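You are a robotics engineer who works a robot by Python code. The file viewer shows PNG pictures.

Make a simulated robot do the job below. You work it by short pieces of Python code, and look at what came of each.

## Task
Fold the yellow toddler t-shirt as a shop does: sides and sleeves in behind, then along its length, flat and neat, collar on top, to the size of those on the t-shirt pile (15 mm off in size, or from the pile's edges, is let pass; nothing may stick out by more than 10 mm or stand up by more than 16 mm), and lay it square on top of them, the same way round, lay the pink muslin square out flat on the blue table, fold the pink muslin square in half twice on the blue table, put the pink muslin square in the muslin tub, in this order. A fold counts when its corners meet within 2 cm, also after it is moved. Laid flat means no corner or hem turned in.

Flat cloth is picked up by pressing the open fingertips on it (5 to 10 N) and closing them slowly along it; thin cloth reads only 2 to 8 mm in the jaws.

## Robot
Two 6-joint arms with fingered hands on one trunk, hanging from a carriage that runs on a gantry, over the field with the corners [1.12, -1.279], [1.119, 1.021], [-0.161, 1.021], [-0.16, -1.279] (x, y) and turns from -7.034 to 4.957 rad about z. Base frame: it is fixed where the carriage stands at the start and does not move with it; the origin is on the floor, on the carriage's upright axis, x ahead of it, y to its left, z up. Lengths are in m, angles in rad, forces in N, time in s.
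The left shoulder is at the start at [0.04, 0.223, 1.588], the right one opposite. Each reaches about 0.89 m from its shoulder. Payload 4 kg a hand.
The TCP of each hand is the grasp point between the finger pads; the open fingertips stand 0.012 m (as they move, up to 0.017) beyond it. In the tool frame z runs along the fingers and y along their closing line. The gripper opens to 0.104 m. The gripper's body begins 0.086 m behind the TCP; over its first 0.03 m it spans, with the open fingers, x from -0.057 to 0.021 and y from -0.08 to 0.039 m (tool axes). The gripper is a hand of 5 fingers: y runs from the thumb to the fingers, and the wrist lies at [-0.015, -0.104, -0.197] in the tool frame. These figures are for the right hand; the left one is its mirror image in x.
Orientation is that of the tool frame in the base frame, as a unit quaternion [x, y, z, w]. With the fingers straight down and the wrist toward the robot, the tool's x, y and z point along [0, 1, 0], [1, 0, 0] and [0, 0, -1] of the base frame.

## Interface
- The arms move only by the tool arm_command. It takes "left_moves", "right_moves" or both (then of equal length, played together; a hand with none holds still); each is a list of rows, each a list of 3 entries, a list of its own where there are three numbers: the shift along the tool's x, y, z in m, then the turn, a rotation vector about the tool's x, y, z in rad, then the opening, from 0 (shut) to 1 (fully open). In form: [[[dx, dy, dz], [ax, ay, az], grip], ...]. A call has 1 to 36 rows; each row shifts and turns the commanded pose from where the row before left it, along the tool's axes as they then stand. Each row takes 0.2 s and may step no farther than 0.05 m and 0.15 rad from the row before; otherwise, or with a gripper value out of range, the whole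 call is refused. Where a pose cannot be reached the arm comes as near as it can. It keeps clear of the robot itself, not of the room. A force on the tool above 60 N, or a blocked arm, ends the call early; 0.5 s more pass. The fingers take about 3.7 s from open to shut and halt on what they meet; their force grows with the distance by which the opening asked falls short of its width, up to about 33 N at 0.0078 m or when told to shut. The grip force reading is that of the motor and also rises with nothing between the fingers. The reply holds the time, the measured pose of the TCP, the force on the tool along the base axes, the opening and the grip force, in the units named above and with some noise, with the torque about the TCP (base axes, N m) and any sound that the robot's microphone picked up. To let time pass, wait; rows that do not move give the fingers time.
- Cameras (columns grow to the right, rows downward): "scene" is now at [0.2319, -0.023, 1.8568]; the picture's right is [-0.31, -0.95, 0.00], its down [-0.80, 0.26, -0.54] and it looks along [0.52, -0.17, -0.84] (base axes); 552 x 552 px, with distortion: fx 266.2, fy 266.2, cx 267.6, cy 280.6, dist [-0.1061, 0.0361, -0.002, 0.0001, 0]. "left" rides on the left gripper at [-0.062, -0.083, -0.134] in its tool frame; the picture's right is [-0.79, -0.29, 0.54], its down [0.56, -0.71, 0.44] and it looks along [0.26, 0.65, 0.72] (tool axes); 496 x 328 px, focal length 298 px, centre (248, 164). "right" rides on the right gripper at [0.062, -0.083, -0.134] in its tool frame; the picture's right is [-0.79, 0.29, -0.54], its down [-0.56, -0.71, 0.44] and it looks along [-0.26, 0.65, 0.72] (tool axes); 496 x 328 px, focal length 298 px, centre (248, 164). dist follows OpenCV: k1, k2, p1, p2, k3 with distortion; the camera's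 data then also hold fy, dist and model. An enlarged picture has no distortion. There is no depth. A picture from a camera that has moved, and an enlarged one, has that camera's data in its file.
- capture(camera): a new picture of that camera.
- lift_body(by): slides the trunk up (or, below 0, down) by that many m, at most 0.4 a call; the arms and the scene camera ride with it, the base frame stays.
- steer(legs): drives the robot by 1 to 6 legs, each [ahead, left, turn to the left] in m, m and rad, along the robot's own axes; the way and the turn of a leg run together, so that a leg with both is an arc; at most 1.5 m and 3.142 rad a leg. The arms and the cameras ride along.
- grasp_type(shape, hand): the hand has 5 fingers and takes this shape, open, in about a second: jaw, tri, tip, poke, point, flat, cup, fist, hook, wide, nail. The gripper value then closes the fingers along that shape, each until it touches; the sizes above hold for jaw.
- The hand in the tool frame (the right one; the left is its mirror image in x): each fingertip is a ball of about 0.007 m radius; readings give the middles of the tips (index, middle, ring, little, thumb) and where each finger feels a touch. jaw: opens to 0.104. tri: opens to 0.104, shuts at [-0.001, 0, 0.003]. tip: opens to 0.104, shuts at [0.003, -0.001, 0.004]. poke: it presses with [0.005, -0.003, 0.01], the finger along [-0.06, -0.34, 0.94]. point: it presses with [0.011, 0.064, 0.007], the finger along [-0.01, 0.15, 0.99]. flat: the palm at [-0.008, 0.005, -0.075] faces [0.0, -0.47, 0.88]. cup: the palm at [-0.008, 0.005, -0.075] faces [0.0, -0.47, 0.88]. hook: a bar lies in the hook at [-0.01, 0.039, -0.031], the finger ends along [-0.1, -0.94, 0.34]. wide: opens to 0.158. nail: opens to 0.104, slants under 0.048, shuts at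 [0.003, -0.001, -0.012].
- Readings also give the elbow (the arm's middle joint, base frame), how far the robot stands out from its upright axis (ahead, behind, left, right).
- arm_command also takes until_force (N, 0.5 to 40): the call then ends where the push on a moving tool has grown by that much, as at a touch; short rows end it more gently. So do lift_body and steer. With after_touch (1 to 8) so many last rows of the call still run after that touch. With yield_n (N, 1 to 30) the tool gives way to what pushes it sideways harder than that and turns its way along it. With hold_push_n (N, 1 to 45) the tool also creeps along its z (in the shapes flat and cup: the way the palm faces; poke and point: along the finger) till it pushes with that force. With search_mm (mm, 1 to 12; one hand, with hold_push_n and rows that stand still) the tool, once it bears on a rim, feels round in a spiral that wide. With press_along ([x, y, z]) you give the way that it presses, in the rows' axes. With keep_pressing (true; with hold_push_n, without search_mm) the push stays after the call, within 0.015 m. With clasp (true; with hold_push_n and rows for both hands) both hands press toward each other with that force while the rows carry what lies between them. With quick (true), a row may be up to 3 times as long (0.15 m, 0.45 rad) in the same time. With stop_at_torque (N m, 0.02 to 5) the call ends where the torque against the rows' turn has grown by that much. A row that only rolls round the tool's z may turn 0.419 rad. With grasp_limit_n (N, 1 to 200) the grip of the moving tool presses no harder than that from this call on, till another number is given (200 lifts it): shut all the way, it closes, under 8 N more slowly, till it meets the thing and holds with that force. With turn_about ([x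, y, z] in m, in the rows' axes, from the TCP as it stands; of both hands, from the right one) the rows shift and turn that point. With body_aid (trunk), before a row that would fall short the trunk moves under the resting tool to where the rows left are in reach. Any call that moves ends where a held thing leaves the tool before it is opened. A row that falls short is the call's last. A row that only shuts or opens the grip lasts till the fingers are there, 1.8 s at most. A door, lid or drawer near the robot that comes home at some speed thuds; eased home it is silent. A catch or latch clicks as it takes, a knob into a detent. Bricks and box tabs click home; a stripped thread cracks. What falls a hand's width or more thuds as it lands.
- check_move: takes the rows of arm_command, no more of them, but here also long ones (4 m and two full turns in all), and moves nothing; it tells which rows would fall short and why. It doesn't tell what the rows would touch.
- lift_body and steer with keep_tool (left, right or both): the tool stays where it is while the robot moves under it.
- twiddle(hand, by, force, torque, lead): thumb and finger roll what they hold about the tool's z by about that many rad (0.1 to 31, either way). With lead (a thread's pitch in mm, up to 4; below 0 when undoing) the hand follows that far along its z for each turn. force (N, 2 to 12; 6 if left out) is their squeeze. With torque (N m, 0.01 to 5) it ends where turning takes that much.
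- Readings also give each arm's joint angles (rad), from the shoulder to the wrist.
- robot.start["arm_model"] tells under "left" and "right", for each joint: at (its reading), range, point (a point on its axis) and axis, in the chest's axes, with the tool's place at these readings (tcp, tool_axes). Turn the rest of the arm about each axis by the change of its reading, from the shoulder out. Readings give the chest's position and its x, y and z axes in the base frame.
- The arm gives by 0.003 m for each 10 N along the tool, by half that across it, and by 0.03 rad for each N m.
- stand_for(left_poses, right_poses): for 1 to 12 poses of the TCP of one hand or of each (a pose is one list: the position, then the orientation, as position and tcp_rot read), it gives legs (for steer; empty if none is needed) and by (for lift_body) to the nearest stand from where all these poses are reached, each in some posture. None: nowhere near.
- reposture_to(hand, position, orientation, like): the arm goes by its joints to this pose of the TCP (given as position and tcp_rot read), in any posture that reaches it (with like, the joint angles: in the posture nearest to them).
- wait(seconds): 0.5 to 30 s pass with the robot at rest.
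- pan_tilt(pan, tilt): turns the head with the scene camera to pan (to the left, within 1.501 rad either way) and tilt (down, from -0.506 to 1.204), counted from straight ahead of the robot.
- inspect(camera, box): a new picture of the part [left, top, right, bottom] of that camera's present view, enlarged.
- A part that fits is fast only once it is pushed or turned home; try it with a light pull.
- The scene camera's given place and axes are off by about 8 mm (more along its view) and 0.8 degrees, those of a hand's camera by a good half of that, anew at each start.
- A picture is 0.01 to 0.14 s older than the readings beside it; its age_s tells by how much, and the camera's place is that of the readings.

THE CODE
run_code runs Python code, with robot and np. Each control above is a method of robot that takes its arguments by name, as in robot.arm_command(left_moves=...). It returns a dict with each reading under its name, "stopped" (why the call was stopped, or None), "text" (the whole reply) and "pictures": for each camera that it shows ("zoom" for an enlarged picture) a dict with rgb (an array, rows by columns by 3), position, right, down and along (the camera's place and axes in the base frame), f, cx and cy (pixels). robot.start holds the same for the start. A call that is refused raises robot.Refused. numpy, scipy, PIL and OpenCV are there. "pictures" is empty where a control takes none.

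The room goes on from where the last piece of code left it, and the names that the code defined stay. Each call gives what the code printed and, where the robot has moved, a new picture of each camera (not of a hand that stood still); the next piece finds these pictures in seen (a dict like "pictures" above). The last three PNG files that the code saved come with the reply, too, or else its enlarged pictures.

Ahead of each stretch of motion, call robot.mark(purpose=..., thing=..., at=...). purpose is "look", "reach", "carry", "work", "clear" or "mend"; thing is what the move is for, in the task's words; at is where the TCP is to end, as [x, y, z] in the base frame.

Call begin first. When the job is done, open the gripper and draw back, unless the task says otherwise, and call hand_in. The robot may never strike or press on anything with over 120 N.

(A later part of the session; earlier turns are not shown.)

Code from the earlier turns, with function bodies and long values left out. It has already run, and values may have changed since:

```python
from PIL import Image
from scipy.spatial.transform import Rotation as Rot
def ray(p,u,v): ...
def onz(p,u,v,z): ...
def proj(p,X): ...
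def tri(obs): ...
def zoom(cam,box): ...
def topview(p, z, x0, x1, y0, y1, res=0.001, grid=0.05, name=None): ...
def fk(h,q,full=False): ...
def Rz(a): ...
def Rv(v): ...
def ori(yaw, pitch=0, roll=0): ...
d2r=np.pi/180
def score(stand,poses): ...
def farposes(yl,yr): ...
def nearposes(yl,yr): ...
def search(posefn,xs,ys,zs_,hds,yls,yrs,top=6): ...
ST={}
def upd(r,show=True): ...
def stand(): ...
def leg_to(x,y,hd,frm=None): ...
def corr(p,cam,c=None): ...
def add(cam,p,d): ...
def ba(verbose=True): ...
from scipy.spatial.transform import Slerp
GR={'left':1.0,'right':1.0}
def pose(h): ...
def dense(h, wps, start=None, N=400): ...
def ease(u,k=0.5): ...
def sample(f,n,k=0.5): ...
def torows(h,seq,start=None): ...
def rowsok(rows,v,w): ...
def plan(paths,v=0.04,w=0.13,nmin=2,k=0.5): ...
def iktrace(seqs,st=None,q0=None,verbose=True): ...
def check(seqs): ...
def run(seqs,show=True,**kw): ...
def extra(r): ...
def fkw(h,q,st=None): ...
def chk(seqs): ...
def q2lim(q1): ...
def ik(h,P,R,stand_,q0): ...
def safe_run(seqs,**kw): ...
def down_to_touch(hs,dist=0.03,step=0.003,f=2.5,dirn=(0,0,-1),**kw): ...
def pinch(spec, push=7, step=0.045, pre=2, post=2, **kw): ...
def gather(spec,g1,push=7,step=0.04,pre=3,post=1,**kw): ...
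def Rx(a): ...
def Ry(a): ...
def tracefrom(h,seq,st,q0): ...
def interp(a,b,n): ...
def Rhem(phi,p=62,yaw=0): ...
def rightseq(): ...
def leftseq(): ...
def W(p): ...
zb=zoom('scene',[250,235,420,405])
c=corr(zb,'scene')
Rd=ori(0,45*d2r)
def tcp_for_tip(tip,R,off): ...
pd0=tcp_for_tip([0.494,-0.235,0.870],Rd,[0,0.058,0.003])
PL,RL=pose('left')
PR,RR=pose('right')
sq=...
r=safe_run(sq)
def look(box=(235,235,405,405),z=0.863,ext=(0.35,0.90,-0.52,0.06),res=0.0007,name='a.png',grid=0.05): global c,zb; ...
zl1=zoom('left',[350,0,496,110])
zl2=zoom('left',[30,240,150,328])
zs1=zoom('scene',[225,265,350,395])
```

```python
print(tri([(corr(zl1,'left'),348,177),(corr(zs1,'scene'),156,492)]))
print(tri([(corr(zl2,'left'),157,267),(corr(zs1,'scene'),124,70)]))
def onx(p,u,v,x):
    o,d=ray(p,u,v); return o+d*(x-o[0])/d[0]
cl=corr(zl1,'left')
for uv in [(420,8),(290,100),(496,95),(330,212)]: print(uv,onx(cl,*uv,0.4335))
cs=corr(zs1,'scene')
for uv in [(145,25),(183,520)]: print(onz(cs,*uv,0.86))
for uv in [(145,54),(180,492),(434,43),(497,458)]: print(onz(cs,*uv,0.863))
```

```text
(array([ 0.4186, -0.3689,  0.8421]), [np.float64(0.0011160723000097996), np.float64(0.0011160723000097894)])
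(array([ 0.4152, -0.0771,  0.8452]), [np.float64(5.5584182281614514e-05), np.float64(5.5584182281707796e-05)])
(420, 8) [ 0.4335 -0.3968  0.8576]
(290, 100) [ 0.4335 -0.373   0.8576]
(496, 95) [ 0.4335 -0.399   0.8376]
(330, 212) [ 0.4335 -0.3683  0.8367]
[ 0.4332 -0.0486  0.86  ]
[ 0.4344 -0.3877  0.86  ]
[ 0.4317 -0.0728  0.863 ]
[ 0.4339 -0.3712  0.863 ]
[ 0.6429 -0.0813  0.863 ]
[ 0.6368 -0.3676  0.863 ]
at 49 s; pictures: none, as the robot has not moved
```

```python
PL,RL=pose('left');PR,RR=pose('right')
L=[(0.003,0.006),(0.013,0.010),(0.023,0.006),(0.024,0.001),(0.024,-0.001),(0.020,-0.001),(0.013,-0.001),(0.006,-0.001),(0.0,-0.001),(-0.001,-0.001)]
Rr=[0,0,0,0,0,-0.004,-0.011,-0.018,-0.024,-0.025]
sq={'left':[(PL+[a,0,b],RL,1.0) for a,b in L],'right':[(PR+[a,0,0],RR,0) for a in Rr]}
r=safe_run(sq)
robot.mark(purpose='reach',thing='far hem corner of the yellow t-shirt',at=[0.405,-0.092,0.845])
Rg=Rhem(-180,55)
def at_finger(tip,R,g): return np.array(tip)-R@np.array([0,0.007+0.052*g,0.004])
pg0=at_finger([0.385,-0.094,0.800],Rg,0.5)
PL,RL=pose('left')
sq=plan({'left':[(PL+[-0.012,0.003,0.014],RL,0.95),(np.array([0.345,-0.20,0.85]),Rhem(-35,50),0.8),(np.array([0.335,-0.14,0.84]),Rhem(-110,55),0.6),(pg0,Rg,0.5)]},v=0.035,w=0.145,k=0.3)
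iktrace(sq);r=safe_run(sq);extra(r)
look();zl1=zoom('left',[130,100,400,328])
```

```text
t 51.2 stop None robot [0.4227, -0.5855, 1.468] chest z 1.3506
  left [0.3993, -0.2343, 0.8276] F [1.6, 0.4, 4.4] w 0.0968 gf 0.0 q [-0.091, 0.113, 0.0, 1.587, 1.557, -1.457, -1.63]
  right [0.6598, -0.083, 0.8938] F [0.1, -0.2, 0.1] w 0.0041 gf 14.8 q [0.192, -0.068, 0.0, 1.763, 0.283, -1.381, -0.442]
left n 26 maxerr 0.0174 at 25 margin 0.34 at 14 maxdq 0.19 min|q6| 1.46 min elbow 0.38 end [ 0.54  0.16  0.    0.38  1.65 -1.56  0.94]
NOT RUN ['left hand would fall short: row 15, 16, 17, 18, 19, 21 (row 15: the arm is stretched; short by 0.005 m and 0.087 rad; the last pose is in reach with the trunk moved by -0.1 m; with body_aid the robot looks for a place from which the rows are in reach)']
Traceback (most recent call last):
  File "code36", line 12, in <module>
    iktrace(sq);r=safe_run(sq);extra(r)
                  ~~~~~~~~^^^^
  File "code17", line 9, in safe_run
    print('NOT RUN',t);raise RuntimeError('short')
                       ^^^^^^^^^^^^^^^^^^^^^^^^^^^
RuntimeError: short
at 52 s; pictures: scene, right
```

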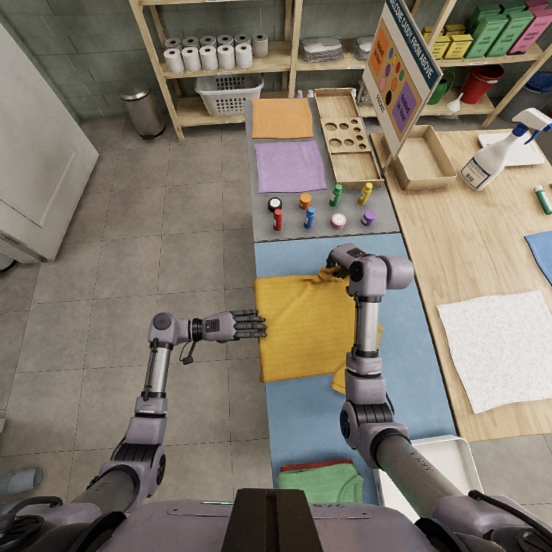

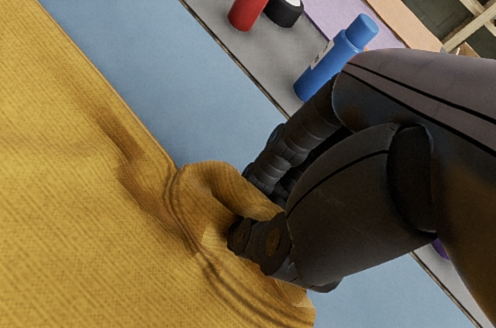

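```python
PL,RL=pose('left')
for p,yw in [(62,8),(66,12),(70,12),(66,18)]:
    Rg=Rz(yw*d2r)@Rhem(-180,p)
    pg0=at_finger([0.392,-0.094,0.802],Rg,0.5)
    sq=plan({'left':[(PL+[-0.012,0.003,0.014],RL,0.95),(np.array([0.35,-0.20,0.85]),Rz(yw*d2r/3)@Rhem(-35,52),0.8),(np.array([0.345,-0.15,0.845]),Rz(yw*d2r)@Rhem(-110,p),0.6),(pg0,Rg,0.5)]},v=0.035,w=0.145,k=0.3)
    print(p,yw);iktrace(sq);print(chk(sq)[0][:200])
zl1=zoom('left',[350,0,496,110])
```

```text
62 8
left n 26 maxerr 0.0000 at 7 margin 0.36 at 0 maxdq 0.14 min|q6| 1.29 min elbow 0.88 end [ 0.29  0.15  0.    0.88  1.64 -1.39  1.19]
every row is in reach
66 12
left n 27 maxerr 0.0000 at 15 margin 0.34 at 26 maxdq 0.15 min|q6| 1.12 min elbow 1.11 end [ 0.17  0.14  0.    1.11  1.56 -1.28  1.34]
every row is in reach
70 12
left n 27 maxerr 0.0000 at 14 margin 0.33 at 26 maxdq 0.17 min|q6| 1.03 min elbow 1.21 end [ 0.14  0.13  0.    1.21  1.46 -1.26  1.43]
every row is in reach
66 18
left n 27 maxerr 0.0000 at 14 margin 0.33 at 26 maxdq 0.16 min|q6| 1.00 min elbow 1.22 end [ 0.09  0.13  0.    1.22  1.57 -1.16  1.38]
every row is in reach
at 56 s; pictures: scene, 103_zoom.png
```

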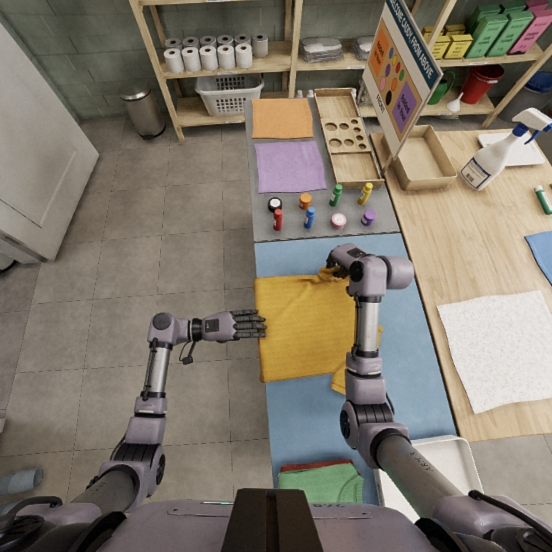

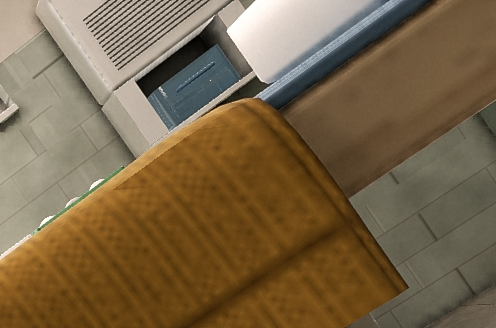

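```python
print(onx(corr(zl1,'left'),408,287,0.418))
p,yw=62,8
Rg=Rz(yw*d2r)@Rhem(-180,p)
pg0=at_finger([0.392,-0.094,0.800],Rg,0.5)
sq=plan({'left':[(PL+[-0.012,0.003,0.014],RL,0.95),(np.array([0.35,-0.20,0.85]),Rz(yw*d2r/3)@Rhem(-35,52),0.8),(np.array([0.345,-0.15,0.845]),Rz(yw*d2r)@Rhem(-110,p),0.6),(pg0,Rg,0.5)]},v=0.035,w=0.145,k=0.3)
r=safe_run(sq);extra(r)
look();zl1=zoom('left',[130,60,420,328])
```

```text
[ 0.418  -0.3658  0.8213]
t 63.5 stop None robot [0.4227, -0.5855, 1.468] chest z 1.3506
  left [0.3735, -0.097, 0.8264] F [0.6, -0.5, 0.5] w 0.052 gf 0.1 q [0.3, 0.15, 0.0, 0.85, 1.634, -1.388, 1.178]
  right [0.6591, -0.0833, 0.8936] F [0.0, -0.1, 0.0] w 0.0041 gf 14.8 q [0.192, -0.07, 0.0, 1.763, 0.283, -1.381, -0.442]
   | left_fingertips: [[-0.0081, 0.0329, 0.0038], [0.0102, 0.0329, 0.0049], [0.0281, 0.0336, 0.0], [0.0502, 0.0341, -0.0116], [-0.0001, -0.0342, 0.0027]]
   | right_fingertips: [[0.0062, 0.0092, 0.0036], [-0.0103, 0.0104, 0.004], [-0.026, 0.004, 0.0009], [-0.0433, 0.0042, -0.0117], [0.0, -0.0081, 0.0021]]
   | left joints allow a turn about the tool's z of: [1.047, -0.175]
at 63 s; pictures: scene, left, a.png
```

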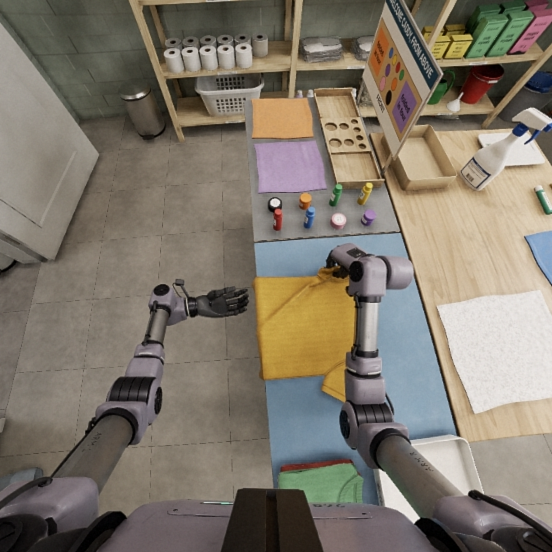

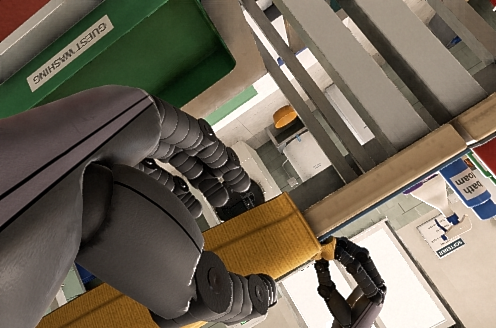

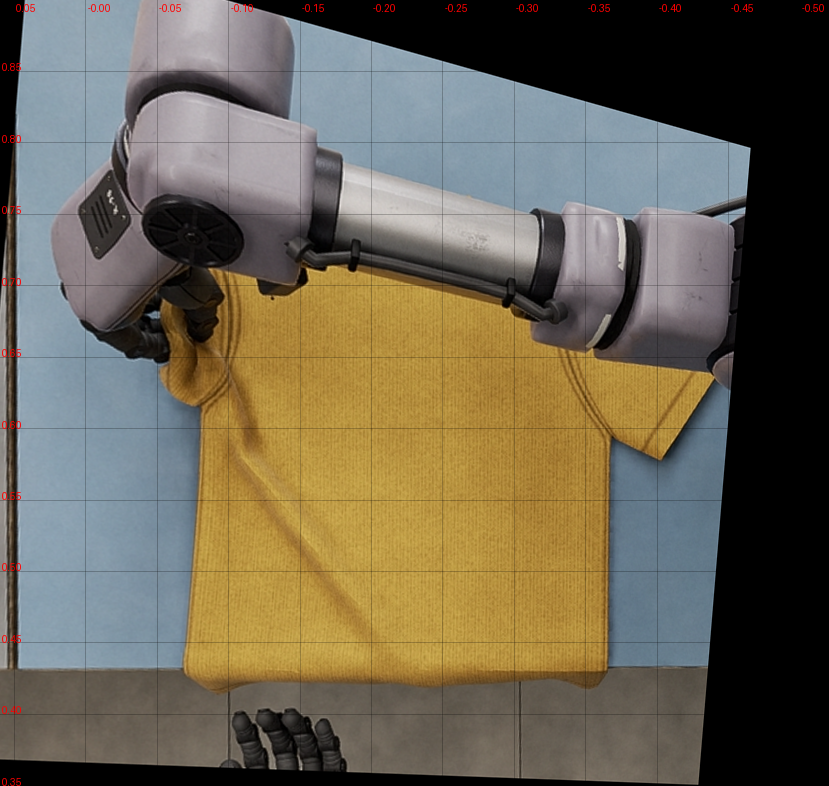

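```python
old=zb
look(name=None)
d=np.abs(old['rgb'].astype(int)-zb['rgb'].astype(int)).max(2)
Image.fromarray(np.hstack([zb['rgb'],np.repeat(np.clip(d*3,0,255).astype(np.uint8)[...,None],3,2)])).save('a.png')
zl2=zoom('left',[130,100,420,328]);Image.fromarray(zl2['rgb']).resize((992,656),Image.LANCZOS).save('b.png')
cl=corr(seen['left'],'left')
for uv in [(287,192),(321,247),(220,226),(40,305)]: print(uv,onx(cl,*uv,0.420))
```

```text
(287, 192) [ 0.42   -0.0684  0.8179]
(321, 247) [ 0.42   -0.0689  0.8606]
(220, 226) [ 0.42   -0.1227  0.8128]
(40, 305) [ 0.42   -0.2871  0.7887]
at 63 s; pictures: a.png, b.png
```

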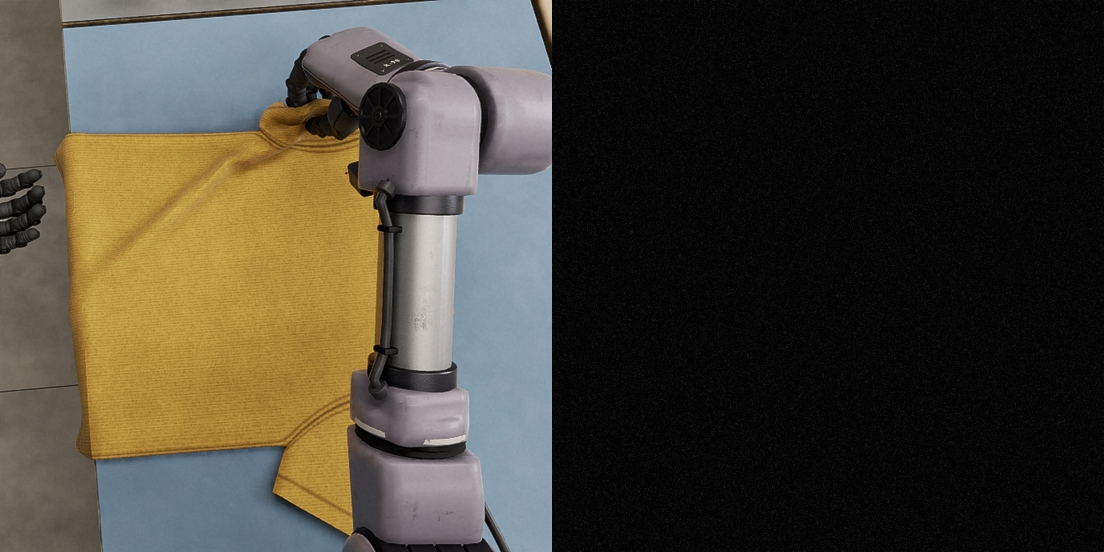

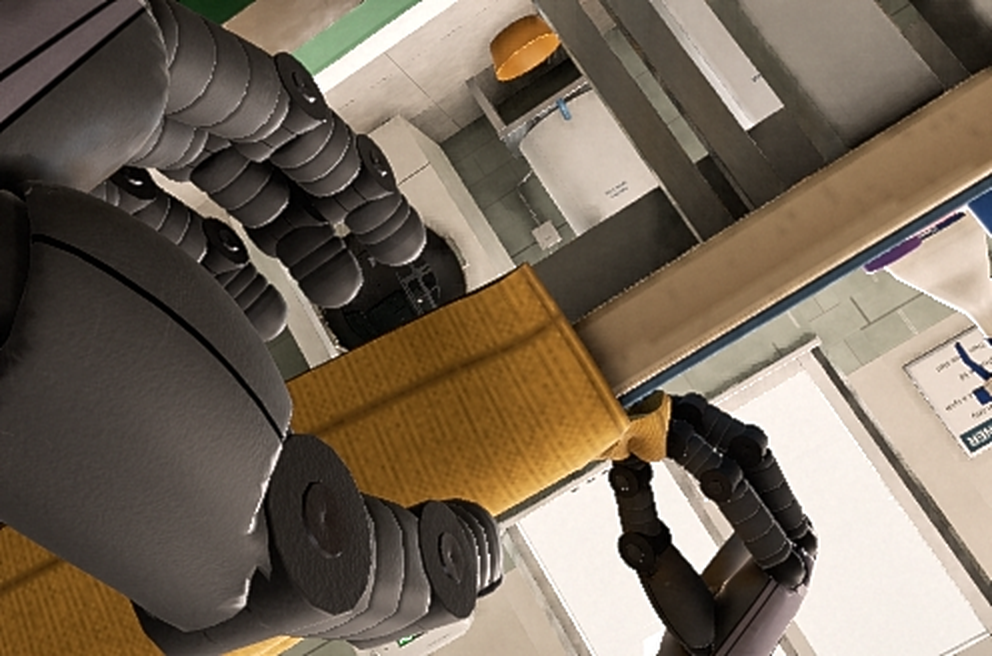

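```python
Rg=pose('left')[1]
F=[(0.402,0.798,.5),(0.416,0.797,.5),(0.430,0.799,.5),(0.439,0.806,.5),(0.441,0.816,.5),(0.438,0.823,.48),(0.432,0.826,.43),(0.426,0.829,.38),(0.422,0.833,.33),(0.421,0.836,.28),(0.420,0.837,.23),(0.420,0.838,.18),(0.420,0.838,.13),(0.420,0.838,.08)]
seq=[(at_finger([x,-0.089 if i>0 else -0.092,z],Rg,g),Rg,g) for i,(x,z,g) in enumerate(F)]
pe=at_finger([0.420,-0.089,0.838],Rg,0.04)
seq+=[(pe,Rg,0.03),(pe,Rg,0.0),(pe,Rg,0.0)]
r=safe_run({'left':seq},grasp_limit_n=15);extra(r)
look();zl1=zoom('left',[150,130,380,328])
```

```text
t 68.3 stop None robot [0.4227, -0.5855, 1.468] chest z 1.3506
  left [0.4125, -0.0911, 0.844] F [0.6, -0.5, 0.7] w 0.003 gf 15.4 q [0.264, 0.084, 0.0, 0.99, 1.562, -1.34, 1.281]
  right [0.6591, -0.0833, 0.8936] F [0.0, -0.3, 0.1] w 0.0041 gf 14.4 q [0.192, -0.07, 0.0, 1.763, 0.283, -1.381, -0.442]
   | left_mean force: [0.73, -0.47, 0.59]
   | left_fingertips: [[-0.0056, 0.0079, 0.0033], [0.0103, 0.0071, 0.0031], [0.0253, 0.0041, 0.0004], [0.0439, 0.0054, -0.0121], [0.0004, -0.0033, 0.0008]]
   | right_mean force: [0.05, -0.22, 0.03]
   | right_fingertips: [[0.0062, 0.0092, 0.0036], [-0.0103, 0.0104, 0.004], [-0.026, 0.004, 0.0009], [-0.0433, 0.0042, -0.0117], [0.0, -0.0081, 0.0021]]
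   | left joints allow a turn about the tool's z of: [1.222, -0.349]
at 68 s; pictures: scene, left, a.png
```

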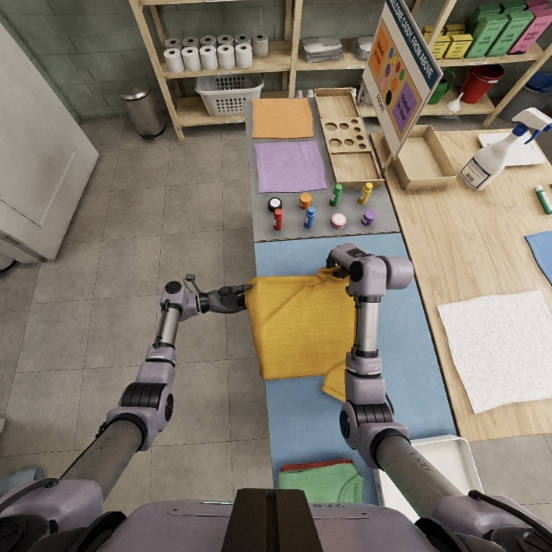

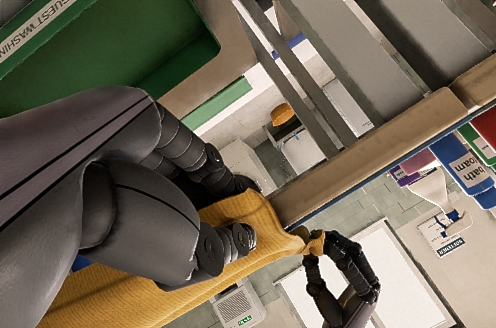

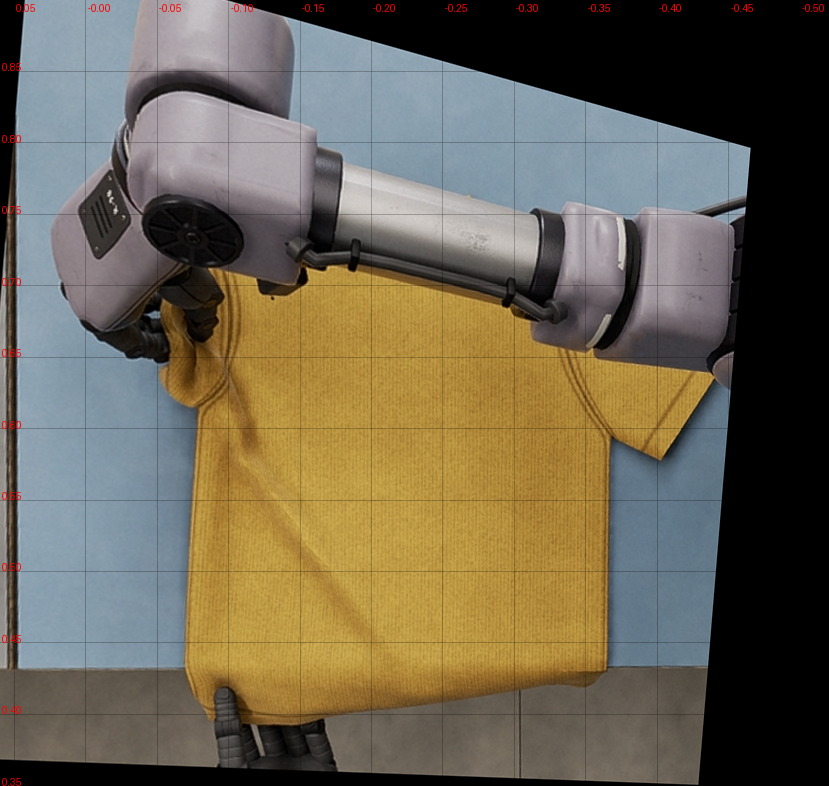

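```python
PL,RL=pose('left');PR,RR=pose('right')
robot.mark(purpose='work',thing='far side and sleeve of the yellow t-shirt, folded in',at=[0.392,-0.178,0.868])
n=26;sl=[];sr=[]
for i in range(1,n+1):
    u=ease(i/n,0.5)
    th=np.interp(u,[0,0.12,1],[-22,8,172])*d2r
    xl=np.interp(u,[0,0.12,0.5,1],[PL[0],0.404,0.392,0.391])
    sl.append((np.array([xl,-0.134+0.0445*np.cos(th),0.862+0.044*np.sin(th)]),Rz(8*d2r)@Rhem(np.interp(u,[0,0.08,1],[-180,-176,-12]),62),0))
    tr=np.interp(u,[0,0.2,1],[32,38,158])*d2r;rr=np.interp(u,[0,1],[0.0595,0.061])
    sr.append((np.array([np.interp(u,[0,0.12,0.5,1],[PR[0],PR[0],0.646,0.645]),-0.134+rr*np.cos(tr),0.862+rr*np.sin(tr)]),Rx(np.interp(u,[0,0.15,1],[0,0,42])*d2r)@Ry(8*d2r*u)@RR,0))
sq={'left':sl,'right':sr}
print([rowsok(torows(h,s),0.05,0.15) for h,s in sq.items()]);iktrace(sq);print(chk(sq))
```

```text
[True, True]
left n 26 maxerr 0.0000 at 22 margin 0.29 at 0 maxdq 0.16 min|q6| 1.20 min elbow 0.99 end [ 0.02  0.19  0.    1.36  1.96 -1.37 -1.59]
right n 26 maxerr 0.0000 at 23 margin 0.13 at 0 maxdq 0.08 min|q6| 0.47 min elbow 1.76 end [-0.44  0.18  0.    2.06  1.25 -0.47 -1.22]
['every row is in reach']
at 68 s; pictures: scene
```

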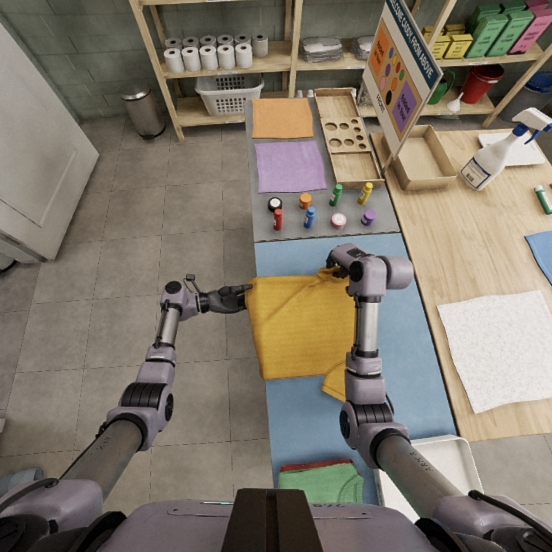

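```python
r=run(sq);extra(r)
look();
```

```text
t 74.3 stop None robot [0.4227, -0.5855, 1.468] chest z 1.3506
  left [0.3906, -0.1778, 0.8676] F [0.3, -0.1, 0.0] w 0.0025 gf 15.1 q [0.024, 0.188, 0.0, 1.354, 1.955, -1.377, -1.585]
  right [0.6451, -0.1913, 0.8853] F [-0.1, 0.2, 0.4] w 0.0032 gf 15.3 q [-0.443, 0.176, 0.0, 2.066, 1.225, -0.473, -1.203]
   | left_fingertips: [[-0.0056, 0.0079, 0.0033], [0.0103, 0.0071, 0.0031], [0.0259, 0.0032, -0.0003], [0.0437, 0.0038, -0.0115], [0.0007, -0.0033, 0.0013]]
   | right_fingertips: [[0.0057, 0.0099, 0.0048], [-0.0104, 0.0109, 0.0039], [-0.0256, 0.0031, 0.0003], [-0.0433, 0.0042, -0.0117], [-0.0005, -0.006, 0.0013]]
   | left joints allow a turn about the tool's z of: [1.222, -1.571]
   | right joints allow a turn about the tool's z of: [0.524, -2.269]
at 74 s; pictures: scene, right, left, a.png
```

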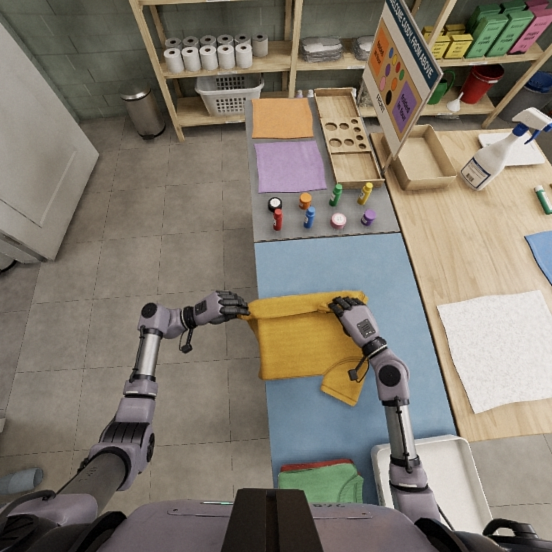

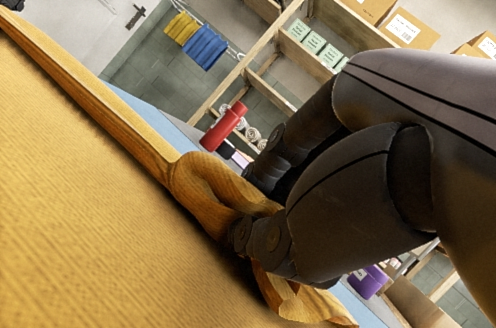

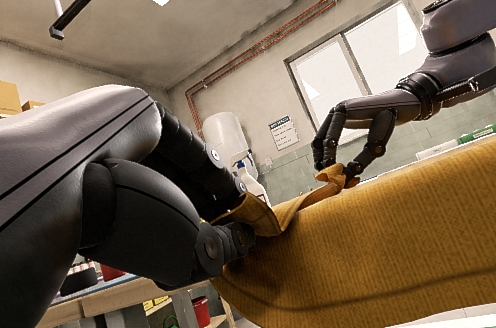

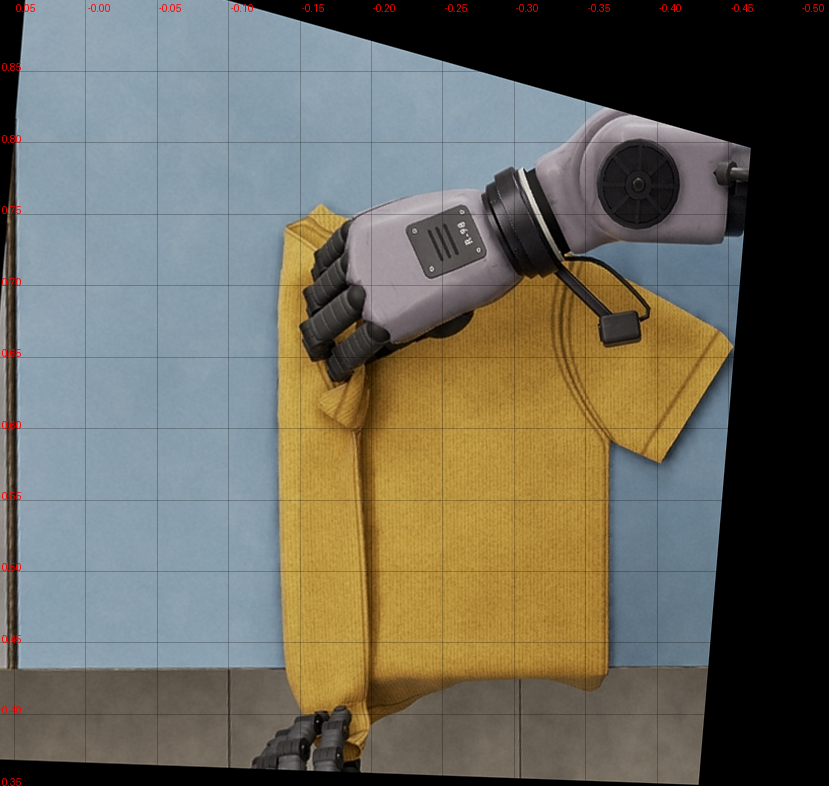

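```python
PL,RL=pose('left');PR,RR=pose('right')
robot.mark(purpose='clear',thing='far side of the yellow t-shirt',at=[0.655,-0.21,0.886])
tipR=PR+RR@[0,0.009,0.004]
Rr2=Rx(10*d2r)@Ry(3*d2r)@ori(105*d2r)
S=Slerp([0,1],Rot.from_matrix([RR,Rr2]))
n=9;sr=[];sl=[]
for i in range(1,n+1):
    u=i/n;g=0.06+0.36*u;R=S(u).as_matrix()
    sr.append((at_finger(tipR+np.array([0,-0.006,-0.003])*u,R,g),R,g))
    gl=0.06+0.24*min(1,u*1.6)
    sl.append((PL+np.array([-0.05,0,-0.012])*max(0,(u-0.4)/0.6)+[0,0,-0.004*min(1,u*2)],RL,gl))
sq={'left':sl,'right':sr};iktrace(sq)
r=safe_run(sq);extra(r)
look();
```

```text
left n 9 maxerr 0.0000 at 0 margin 0.39 at 2 maxdq 0.02 min|q6| 1.38 min elbow 1.22 end [ 0.06  0.28  0.    1.22  2.06 -1.45 -1.67]
right n 9 maxerr 0.0000 at 1 margin 0.03 at 8 maxdq 0.19 min|q6| 0.47 min elbow 2.07 end [-0.32 -0.16  0.    2.2   0.22 -1.13 -0.49]
t 76.6 stop None robot [0.4227, -0.5855, 1.468] chest z 1.3506
  left [0.3398, -0.1772, 0.8516] F [0.3, -0.1, 0.4] w 0.0292 gf 0.0 q [0.058, 0.284, 0.0, 1.216, 2.061, -1.452, -1.667]
  right [0.649, -0.2164, 0.8842] F [-0.2, 0.0, 0.2] w 0.0432 gf 0.0 q [-0.321, -0.147, 0.0, 2.197, 0.234, -1.121, -0.487]
   | left_fingertips: [[-0.0077, 0.0233, 0.0042], [0.0099, 0.0233, 0.0037], [0.0269, 0.0225, 0.0003], [0.0485, 0.023, -0.0121], [0.0002, -0.0237, 0.0031]]
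   | right_fingertips: [[0.0077, 0.0284, 0.0039], [-0.0097, 0.0292, 0.0043], [-0.0278, 0.0287, -0.0004], [-0.0485, 0.0287, -0.0117], [0.0003, -0.0297, 0.0031]]
   | left joints allow a turn about the tool's z of: [1.047, -3.316]
   | right joints allow a turn about the tool's z of: [0.0, -1.571]
at 77 s; pictures: scene, right, left, a.png
```

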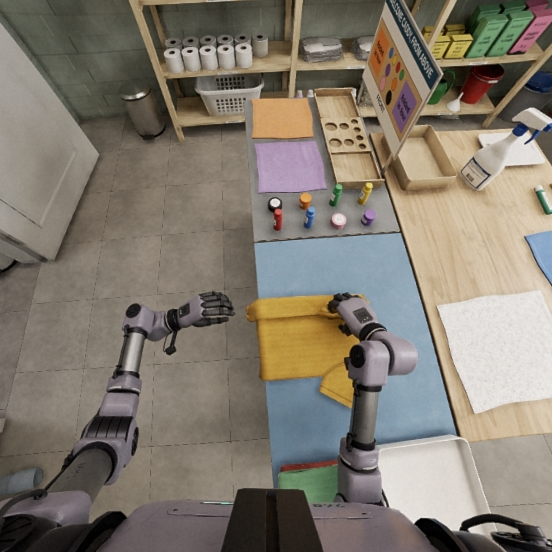

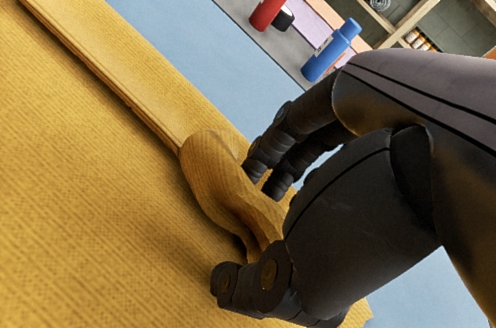

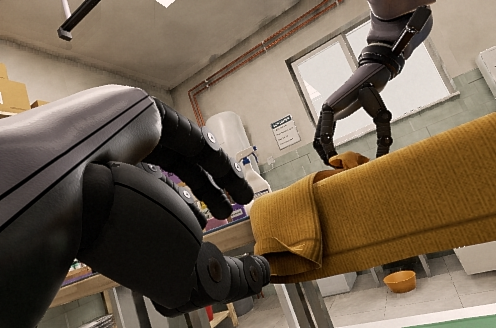

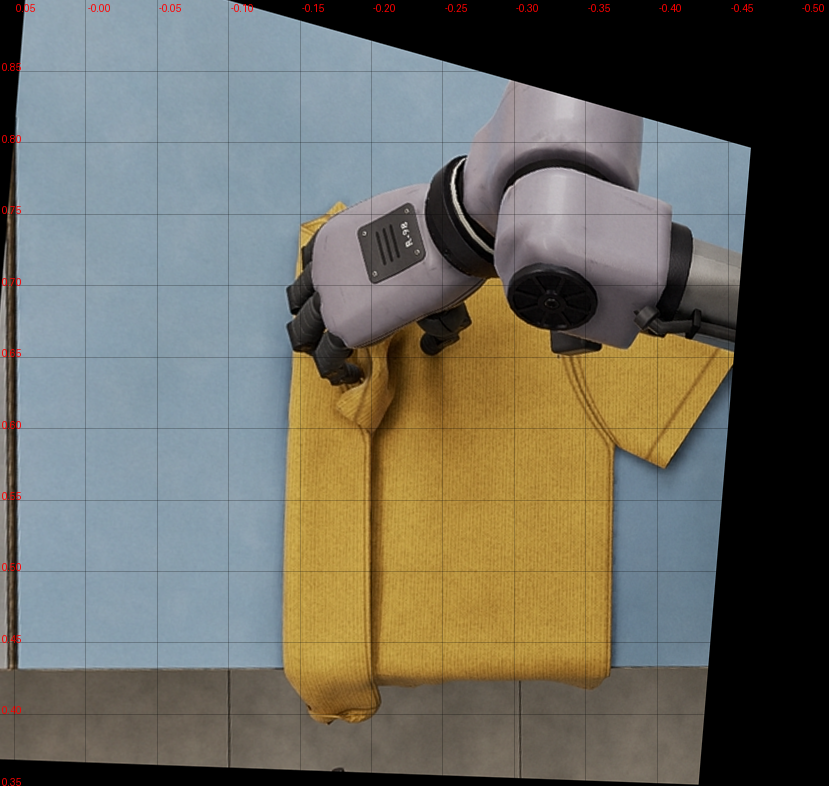

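```python
z1=zoom('right',[150,100,380,328]);z2=zoom('left',[290,125,410,200]);z3=zoom('scene',[305,280,385,345])
```

```text
at 77 s; pictures: 126_zoom.png, 127_zoom.png, 128_zoom.png
```

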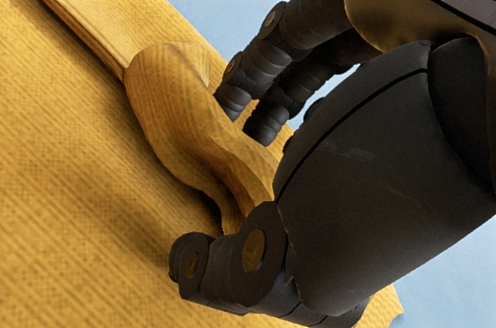

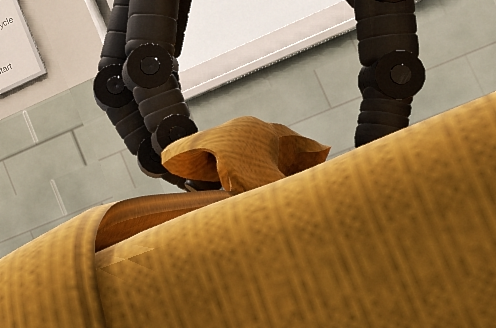

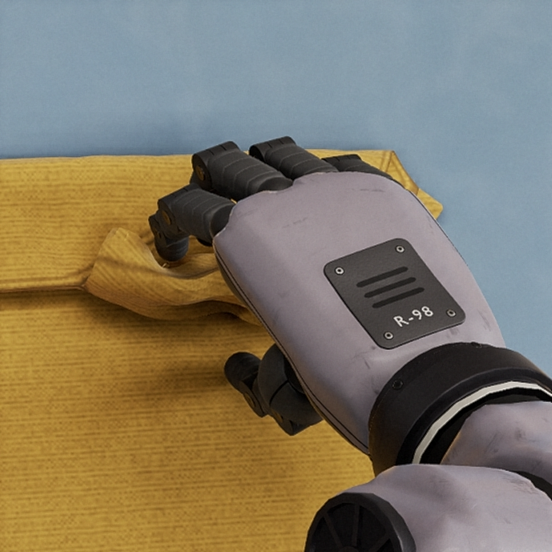

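```python
stN=(0.39,-0.73,88*d2r,1.35)
Rs=ori(80*d2r,-4*d2r)
for g in (0,0.5,1.0):
    print(ik('right',at_finger([0.66,-0.160,0.873],Rs,g),Rs,stN,ST['right_joint angles']))
for P,R in [([0.65,-0.42,0.872],ori(70*d2r)),([0.65,-0.42,0.872],ori(90*d2r)),([0.65,-0.3,0.98],Rx(-25*d2r)@ori(70*d2r)),([0.65,-0.18,0.89],Rx(-50*d2r)@ori(70*d2r))]:
    print(ik('right',P,R,stN,ST['right_joint angles']))
q=ST['left_joint angles']
for P,R in [([0.41,-0.35,0.83],Rhem(0,80)),([0.39,-0.30,0.9],Rhem(-80,70)),([0.39,-0.26,0.87],Rhem(-160,70))]:
    q,e,m=ik('left',P,R,stN,q);print(q,e,m)
```

```text
(array([ 0.313 , -0.0859,  0.    ,  1.4949, -0.1681, -1.2381,  0.1504]), np.float64(2.7786794984597797e-12), np.float64(0.1269672302738824))
(array([ 0.2408, -0.1036,  0.    ,  1.6018, -0.182 , -1.2715,  0.1373]), np.float64(3.3312791102352325e-14), np.float64(0.09908192694371872))
(array([ 0.1705, -0.1241,  0.    ,  1.7007, -0.1973, -1.2982,  0.1218]), np.float64(6.359184651043385e-09), np.float64(0.07275071963019308))
(array([-0.4597, -0.2971,  0.    ,  2.2197, -0.3596, -1.096 ,  0.1484]), np.float64(6.097387581964331e-08), np.float64(-0.11508148771339555))
(array([-0.4714, -0.1067,  0.    ,  2.2787, -0.0281, -1.1616, -0.1127]), np.float64(2.4941814812836417e-08), np.float64(0.07473296912604101))
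(array([ 0.3073, -0.2175,  0.    ,  1.8833, -0.4553, -1.9721,  0.087 ]), np.float64(2.385626187862334e-10), np.float64(-0.005440687102769071))
(array([ 0.9879, -0.1052,  0.    ,  0.3411, -0.2494, -1.6009,  0.3432]), np.float64(1.7606733964528245e-09), np.float64(0.29295546503533887))
[ 0.4476  0.0119  0.      0.3642  1.9365 -1.8358 -2.2876] 0.011481319582104582 0.17137818879897715
[ 0.7214  0.043   0.      0.0349  1.8655 -1.5966 -0.9858] 0.04618290593562319 6.938893903907228e-18
[ 0.7947  0.0169  0.      0.0349  1.473  -1.4291  0.4811] 0.03529429982217916 8.743006318923108e-16
at 77 s; pictures: none, as the robot has not moved
```

```python
PR,RR=pose('right')
Rs=Ry(10*d2r)@ori(88*d2r,-3*d2r)
ps=at_finger([0.662,-0.159,0.886],Rs,0.0)
robot.mark(purpose='mend',thing='rolled far sleeve of the yellow t-shirt, spread flat',at=[float(v) for v in ps])
seq=[]
S=Slerp([0,1],Rot.from_matrix([RR,Rs]))
T=[(0.641,-0.181,0.892,.42),(0.644,-0.172,0.903,.40),(0.649,-0.164,0.914,.35),(0.654,-0.159,0.921,.29),(0.658,-0.157,0.923,.23),(0.661,-0.156,0.922,.17),(0.662,-0.156,0.919,.11),(0.662,-0.157,0.913,.05),(0.662,-0.158,0.905,.05),(0.662,-0.159,0.896,.05),(0.662,-0.159,0.888,.05)]
for i,(x,y,z,g) in enumerate(T):
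    R=S(min(1,(i+1)/7)).as_matrix();seq.append((at_finger([x,y,z],R,g),R,g))
sq={'right':seq};iktrace(sq)
iktrace({'right':[(at_finger([0.662,-0.159,0.872],Rs,g),Rs,g) for g in np.linspace(0,1,5)]})
r=safe_run(sq);extra(r)
z1=zoom('right',[150,100,380,328]);z2=zoom('left',[290,125,410,200]);z3=zoom('scene',[305,280,385,345])
```

```text
right n 11 maxerr 0.0000 at 2 margin 0.01 at 1 maxdq 0.08 min|q6| 1.12 min elbow 2.03 end [-0.05 -0.14  0.    2.03  0.07 -1.4  -0.05]
right n 5 maxerr 0.0000 at 0 margin 0.06 at 4 maxdq 0.43 min|q6| 1.12 min elbow 1.98 end [-0.2  -0.14  0.    2.13  0.09 -1.36 -0.08]
t 79.8 stop None robot [0.4227, -0.5855, 1.468] chest z 1.3506
  left [0.3404, -0.1778, 0.8519] F [0.1, -0.2, 0.3] w 0.0292 gf 0.1 q [0.056, 0.283, 0.0, 1.22, 2.059, -1.45, -1.665]
  right [0.6617, -0.1689, 0.8921] F [-0.2, 0.0, -0.3] w 0.0051 gf 0.1 q [-0.047, -0.14, 0.0, 2.026, 0.066, -1.408, -0.056]
   | left_fingertips: [[-0.0077, 0.0233, 0.0042], [0.0099, 0.0233, 0.0037], [0.0269, 0.0225, 0.0003], [0.0485, 0.023, -0.0121], [0.0002, -0.0237, 0.0031]]
   | right_fingertips: [[0.0062, 0.0087, 0.0042], [-0.0098, 0.0099, 0.0039], [-0.027, 0.0116, -0.0002], [-0.0449, 0.0109, -0.0125], [0.0004, -0.0102, 0.0033]]
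   | right joints allow a turn about the tool's z of: [0.0, -1.745]
at 80 s; pictures: scene, right, 131_zoom.png, 132_zoom.png, 133_zoom.png
```

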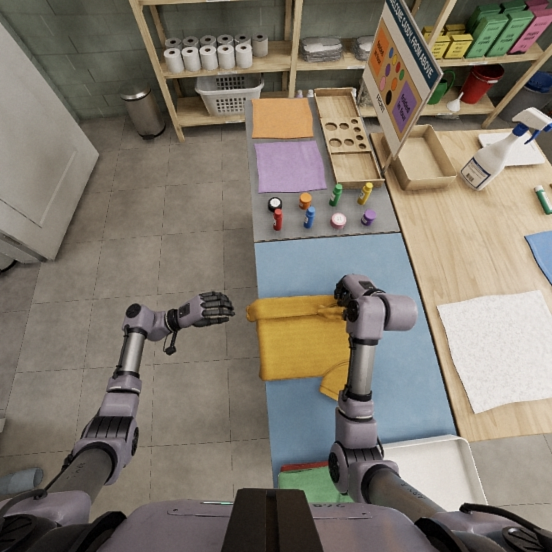

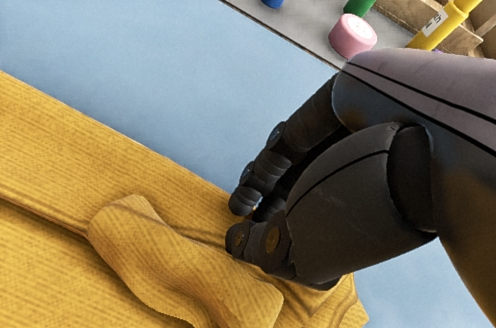

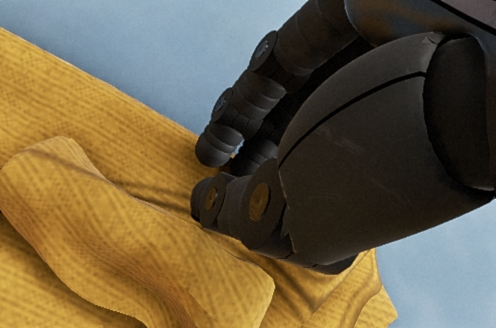

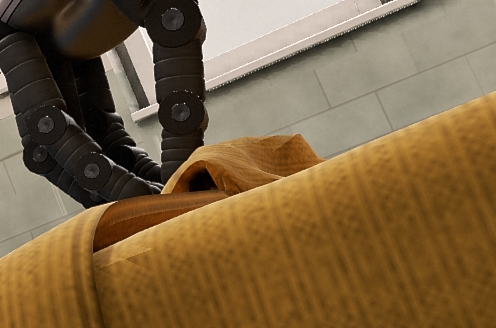

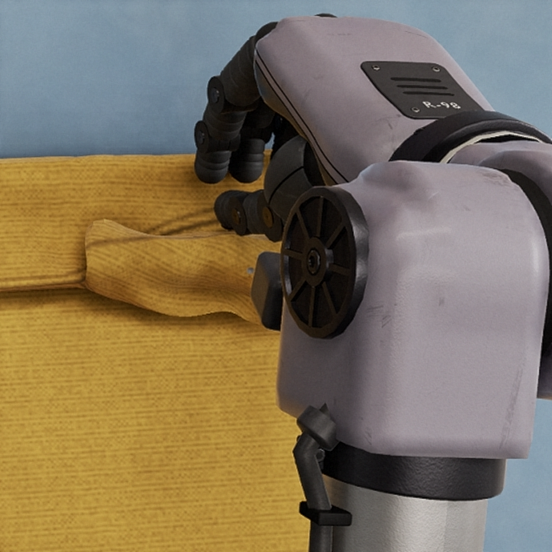

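```python
r=down_to_touch(['right'],0.021,f=2.5)
PR,RR=pose('right');tip=PR+RR@[0,0.0096,0.004];print(tip)
seq=[]
for g in np.arange(0.10,0.56,0.045): seq.append((at_finger(tip+[0,0,-0.0007],RR,g),RR,g))
r=safe_run({'right':seq});extra(r)
z1=zoom('right',[100,100,380,328]);z2=zoom('left',[290,105,430,200]);z3=zoom('scene',[305,280,385,345])
```

```text
t 81.7 stop stopped in row 7 (right hand): the force on the tool changed by as much as was asked; the commanded pose now lies on the row's line, as far along as the tool got robot [0.4227, -0.5855, 1.468] chest z 1.3506
  left [0.3405, -0.1775, 0.852] F [0.5, -0.4, 0.4] w 0.0292 gf 0.0 q [0.056, 0.283, 0.0, 1.22, 2.059, -1.45, -1.665]
  right [0.6619, -0.1682, 0.8775] F [-0.1, 0.1, 1.8] w 0.0048 gf 0.1 q [-0.059, -0.134, 0.0, 1.99, 0.073, -1.36, -0.059]
[ 0.6614 -0.1588  0.873 ]
t 84.4 stop None robot [0.4227, -0.5855, 1.468] chest z 1.3506
  left [0.3405, -0.1777, 0.8519] F [0.5, -0.3, 0.4] w 0.0292 gf 0.1 q [0.056, 0.284, 0.0, 1.22, 2.059, -1.45, -1.665]
  right [0.6612, -0.1944, 0.8785] F [-0.1, -1.0, 3.4] w 0.057 gf 0.0 q [-0.134, -0.14, 0.0, 2.068, 0.075, -1.361, -0.072]
   | left_fingertips: [[-0.0077, 0.0233, 0.0042], [0.0099, 0.0233, 0.0037], [0.0269, 0.0225, 0.0003], [0.0485, 0.023, -0.0121], [0.0002, -0.0237, 0.0031]]
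   | right_fingertips: [[0.009, 0.0351, 0.0041], [-0.0103, 0.0392, 0.0032], [-0.029, 0.0393, 0.0007], [-0.0502, 0.0361, -0.0118], [-0.0002, -0.0365, 0.0028]]
   | right joints allow a turn about the tool's z of: [0.0, -1.745]
at 85 s; pictures: scene, right, 138_zoom.png, 139_zoom.png, 140_zoom.png
```

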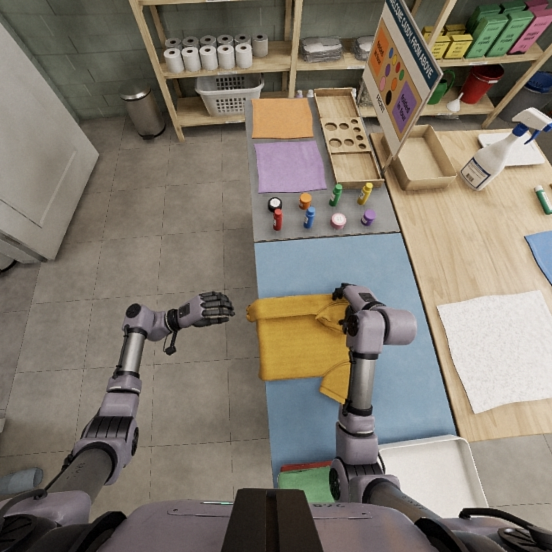

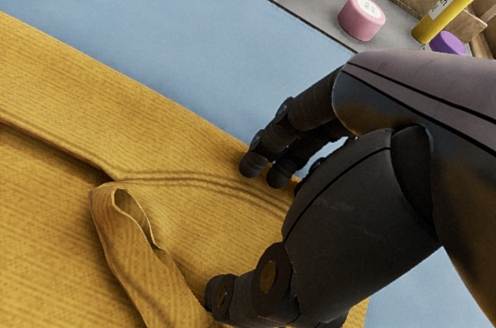

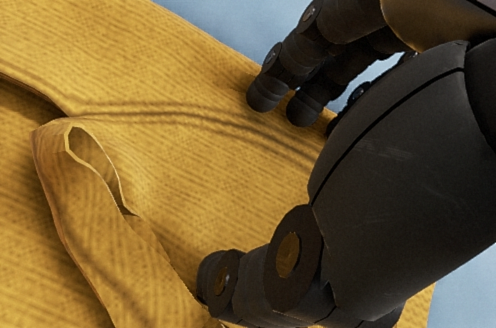

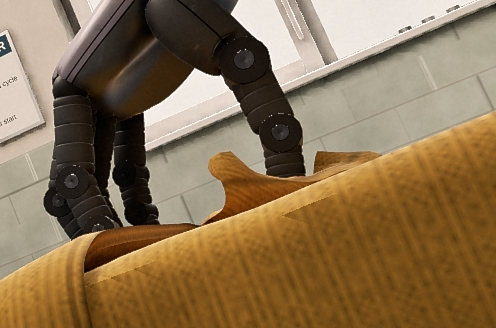

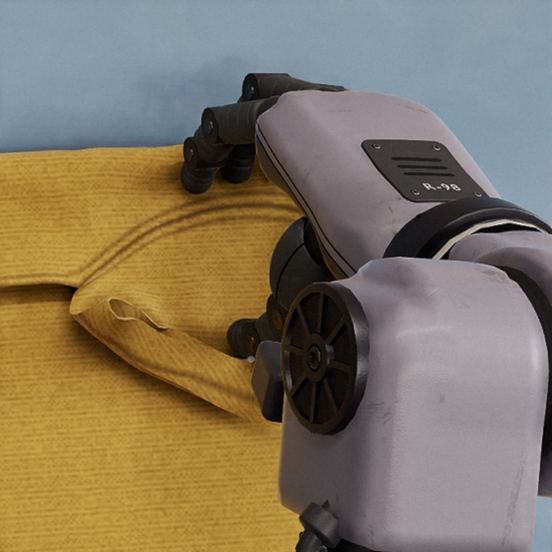

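```python
PR,RR=pose('right');tip=np.array([0.6614,-0.1600,0.8725])
Re=Ry(14.5*d2r)@ori(80*d2r,-3*d2r);S=Slerp([0,1],Rot.from_matrix([RR,Re]))
gs=np.linspace(0.55,1.0,11)[1:];seq=[]
for i,g in enumerate(gs):
    u=(i+1)/len(gs);R=S(u).as_matrix();seq.append((at_finger(tip+[0,-0.001*u,0.0008*u],R,g),R,g))
for p,R,g in seq[::3]: print('thumb',p+R@[0,-0.007-0.052*g,0.003],'ring',p+R@[-0.03,0.007+0.052*g,0.0],'mid',p+R@[-0.01,0.007+0.052*g,0.004])
iktrace({'right':seq})
r=safe_run({'right':seq});extra(r)
z1=zoom('right',[60,100,380,328]);z2=zoom('left',[290,105,430,200]);z3=zoom('scene',[300,280,385,355])
```

```text
thumb [ 0.6588 -0.2357  0.8782] ring [ 0.6916 -0.1613  0.8712] mid [ 0.6712 -0.1606  0.8708]
thumb [ 0.6547 -0.2498  0.8802] ring [ 0.6915 -0.1629  0.8707] mid [ 0.6712 -0.1613  0.8708]
thumb [ 0.6496 -0.2636  0.8826] ring [ 0.6913 -0.1644  0.8702] mid [ 0.6711 -0.162   0.8708]
thumb [ 0.6434 -0.277   0.8854] ring [ 0.691  -0.166   0.8698] mid [ 0.6709 -0.1627  0.8708]
right n 10 maxerr 0.0000 at 4 margin 0.03 at 9 maxdq 0.02 min|q6| 1.36 min elbow 2.07 end [-0.2  -0.17  0.    2.14  0.05 -1.37  0.07]
t 87.2 stop None robot [0.4227, -0.5855, 1.468] chest z 1.3506
  left [0.3405, -0.1774, 0.852] F [0.4, -0.5, 0.7] w 0.0292 gf 0.0 q [0.056, 0.284, 0.0, 1.22, 2.059, -1.45, -1.665]
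  right [0.6534, -0.2179, 0.883] F [-0.1, 0.4, 2.8] w 0.1035 gf 0.1 q [-0.208, -0.162, 0.0, 2.142, 0.056, -1.365, 0.073]
   | left_fingertips: [[-0.0077, 0.0233, 0.0042], [0.0099, 0.0233, 0.0037], [0.0269, 0.0225, 0.0003], [0.0485, 0.023, -0.0121], [0.0002, -0.0237, 0.0031]]
   | right_fingertips: [[0.011, 0.0579, 0.0029], [-0.009, 0.0632, 0.0042], [-0.0311, 0.0624, 0.0002], [-0.055, 0.0552, -0.0182], [-0.0003, -0.0598, 0.0025]]
   | right joints allow a turn about the tool's z of: [0.0, -1.92]
at 87 s; pictures: scene, right, 144_zoom.png, 145_zoom.png, 146_zoom.png
```

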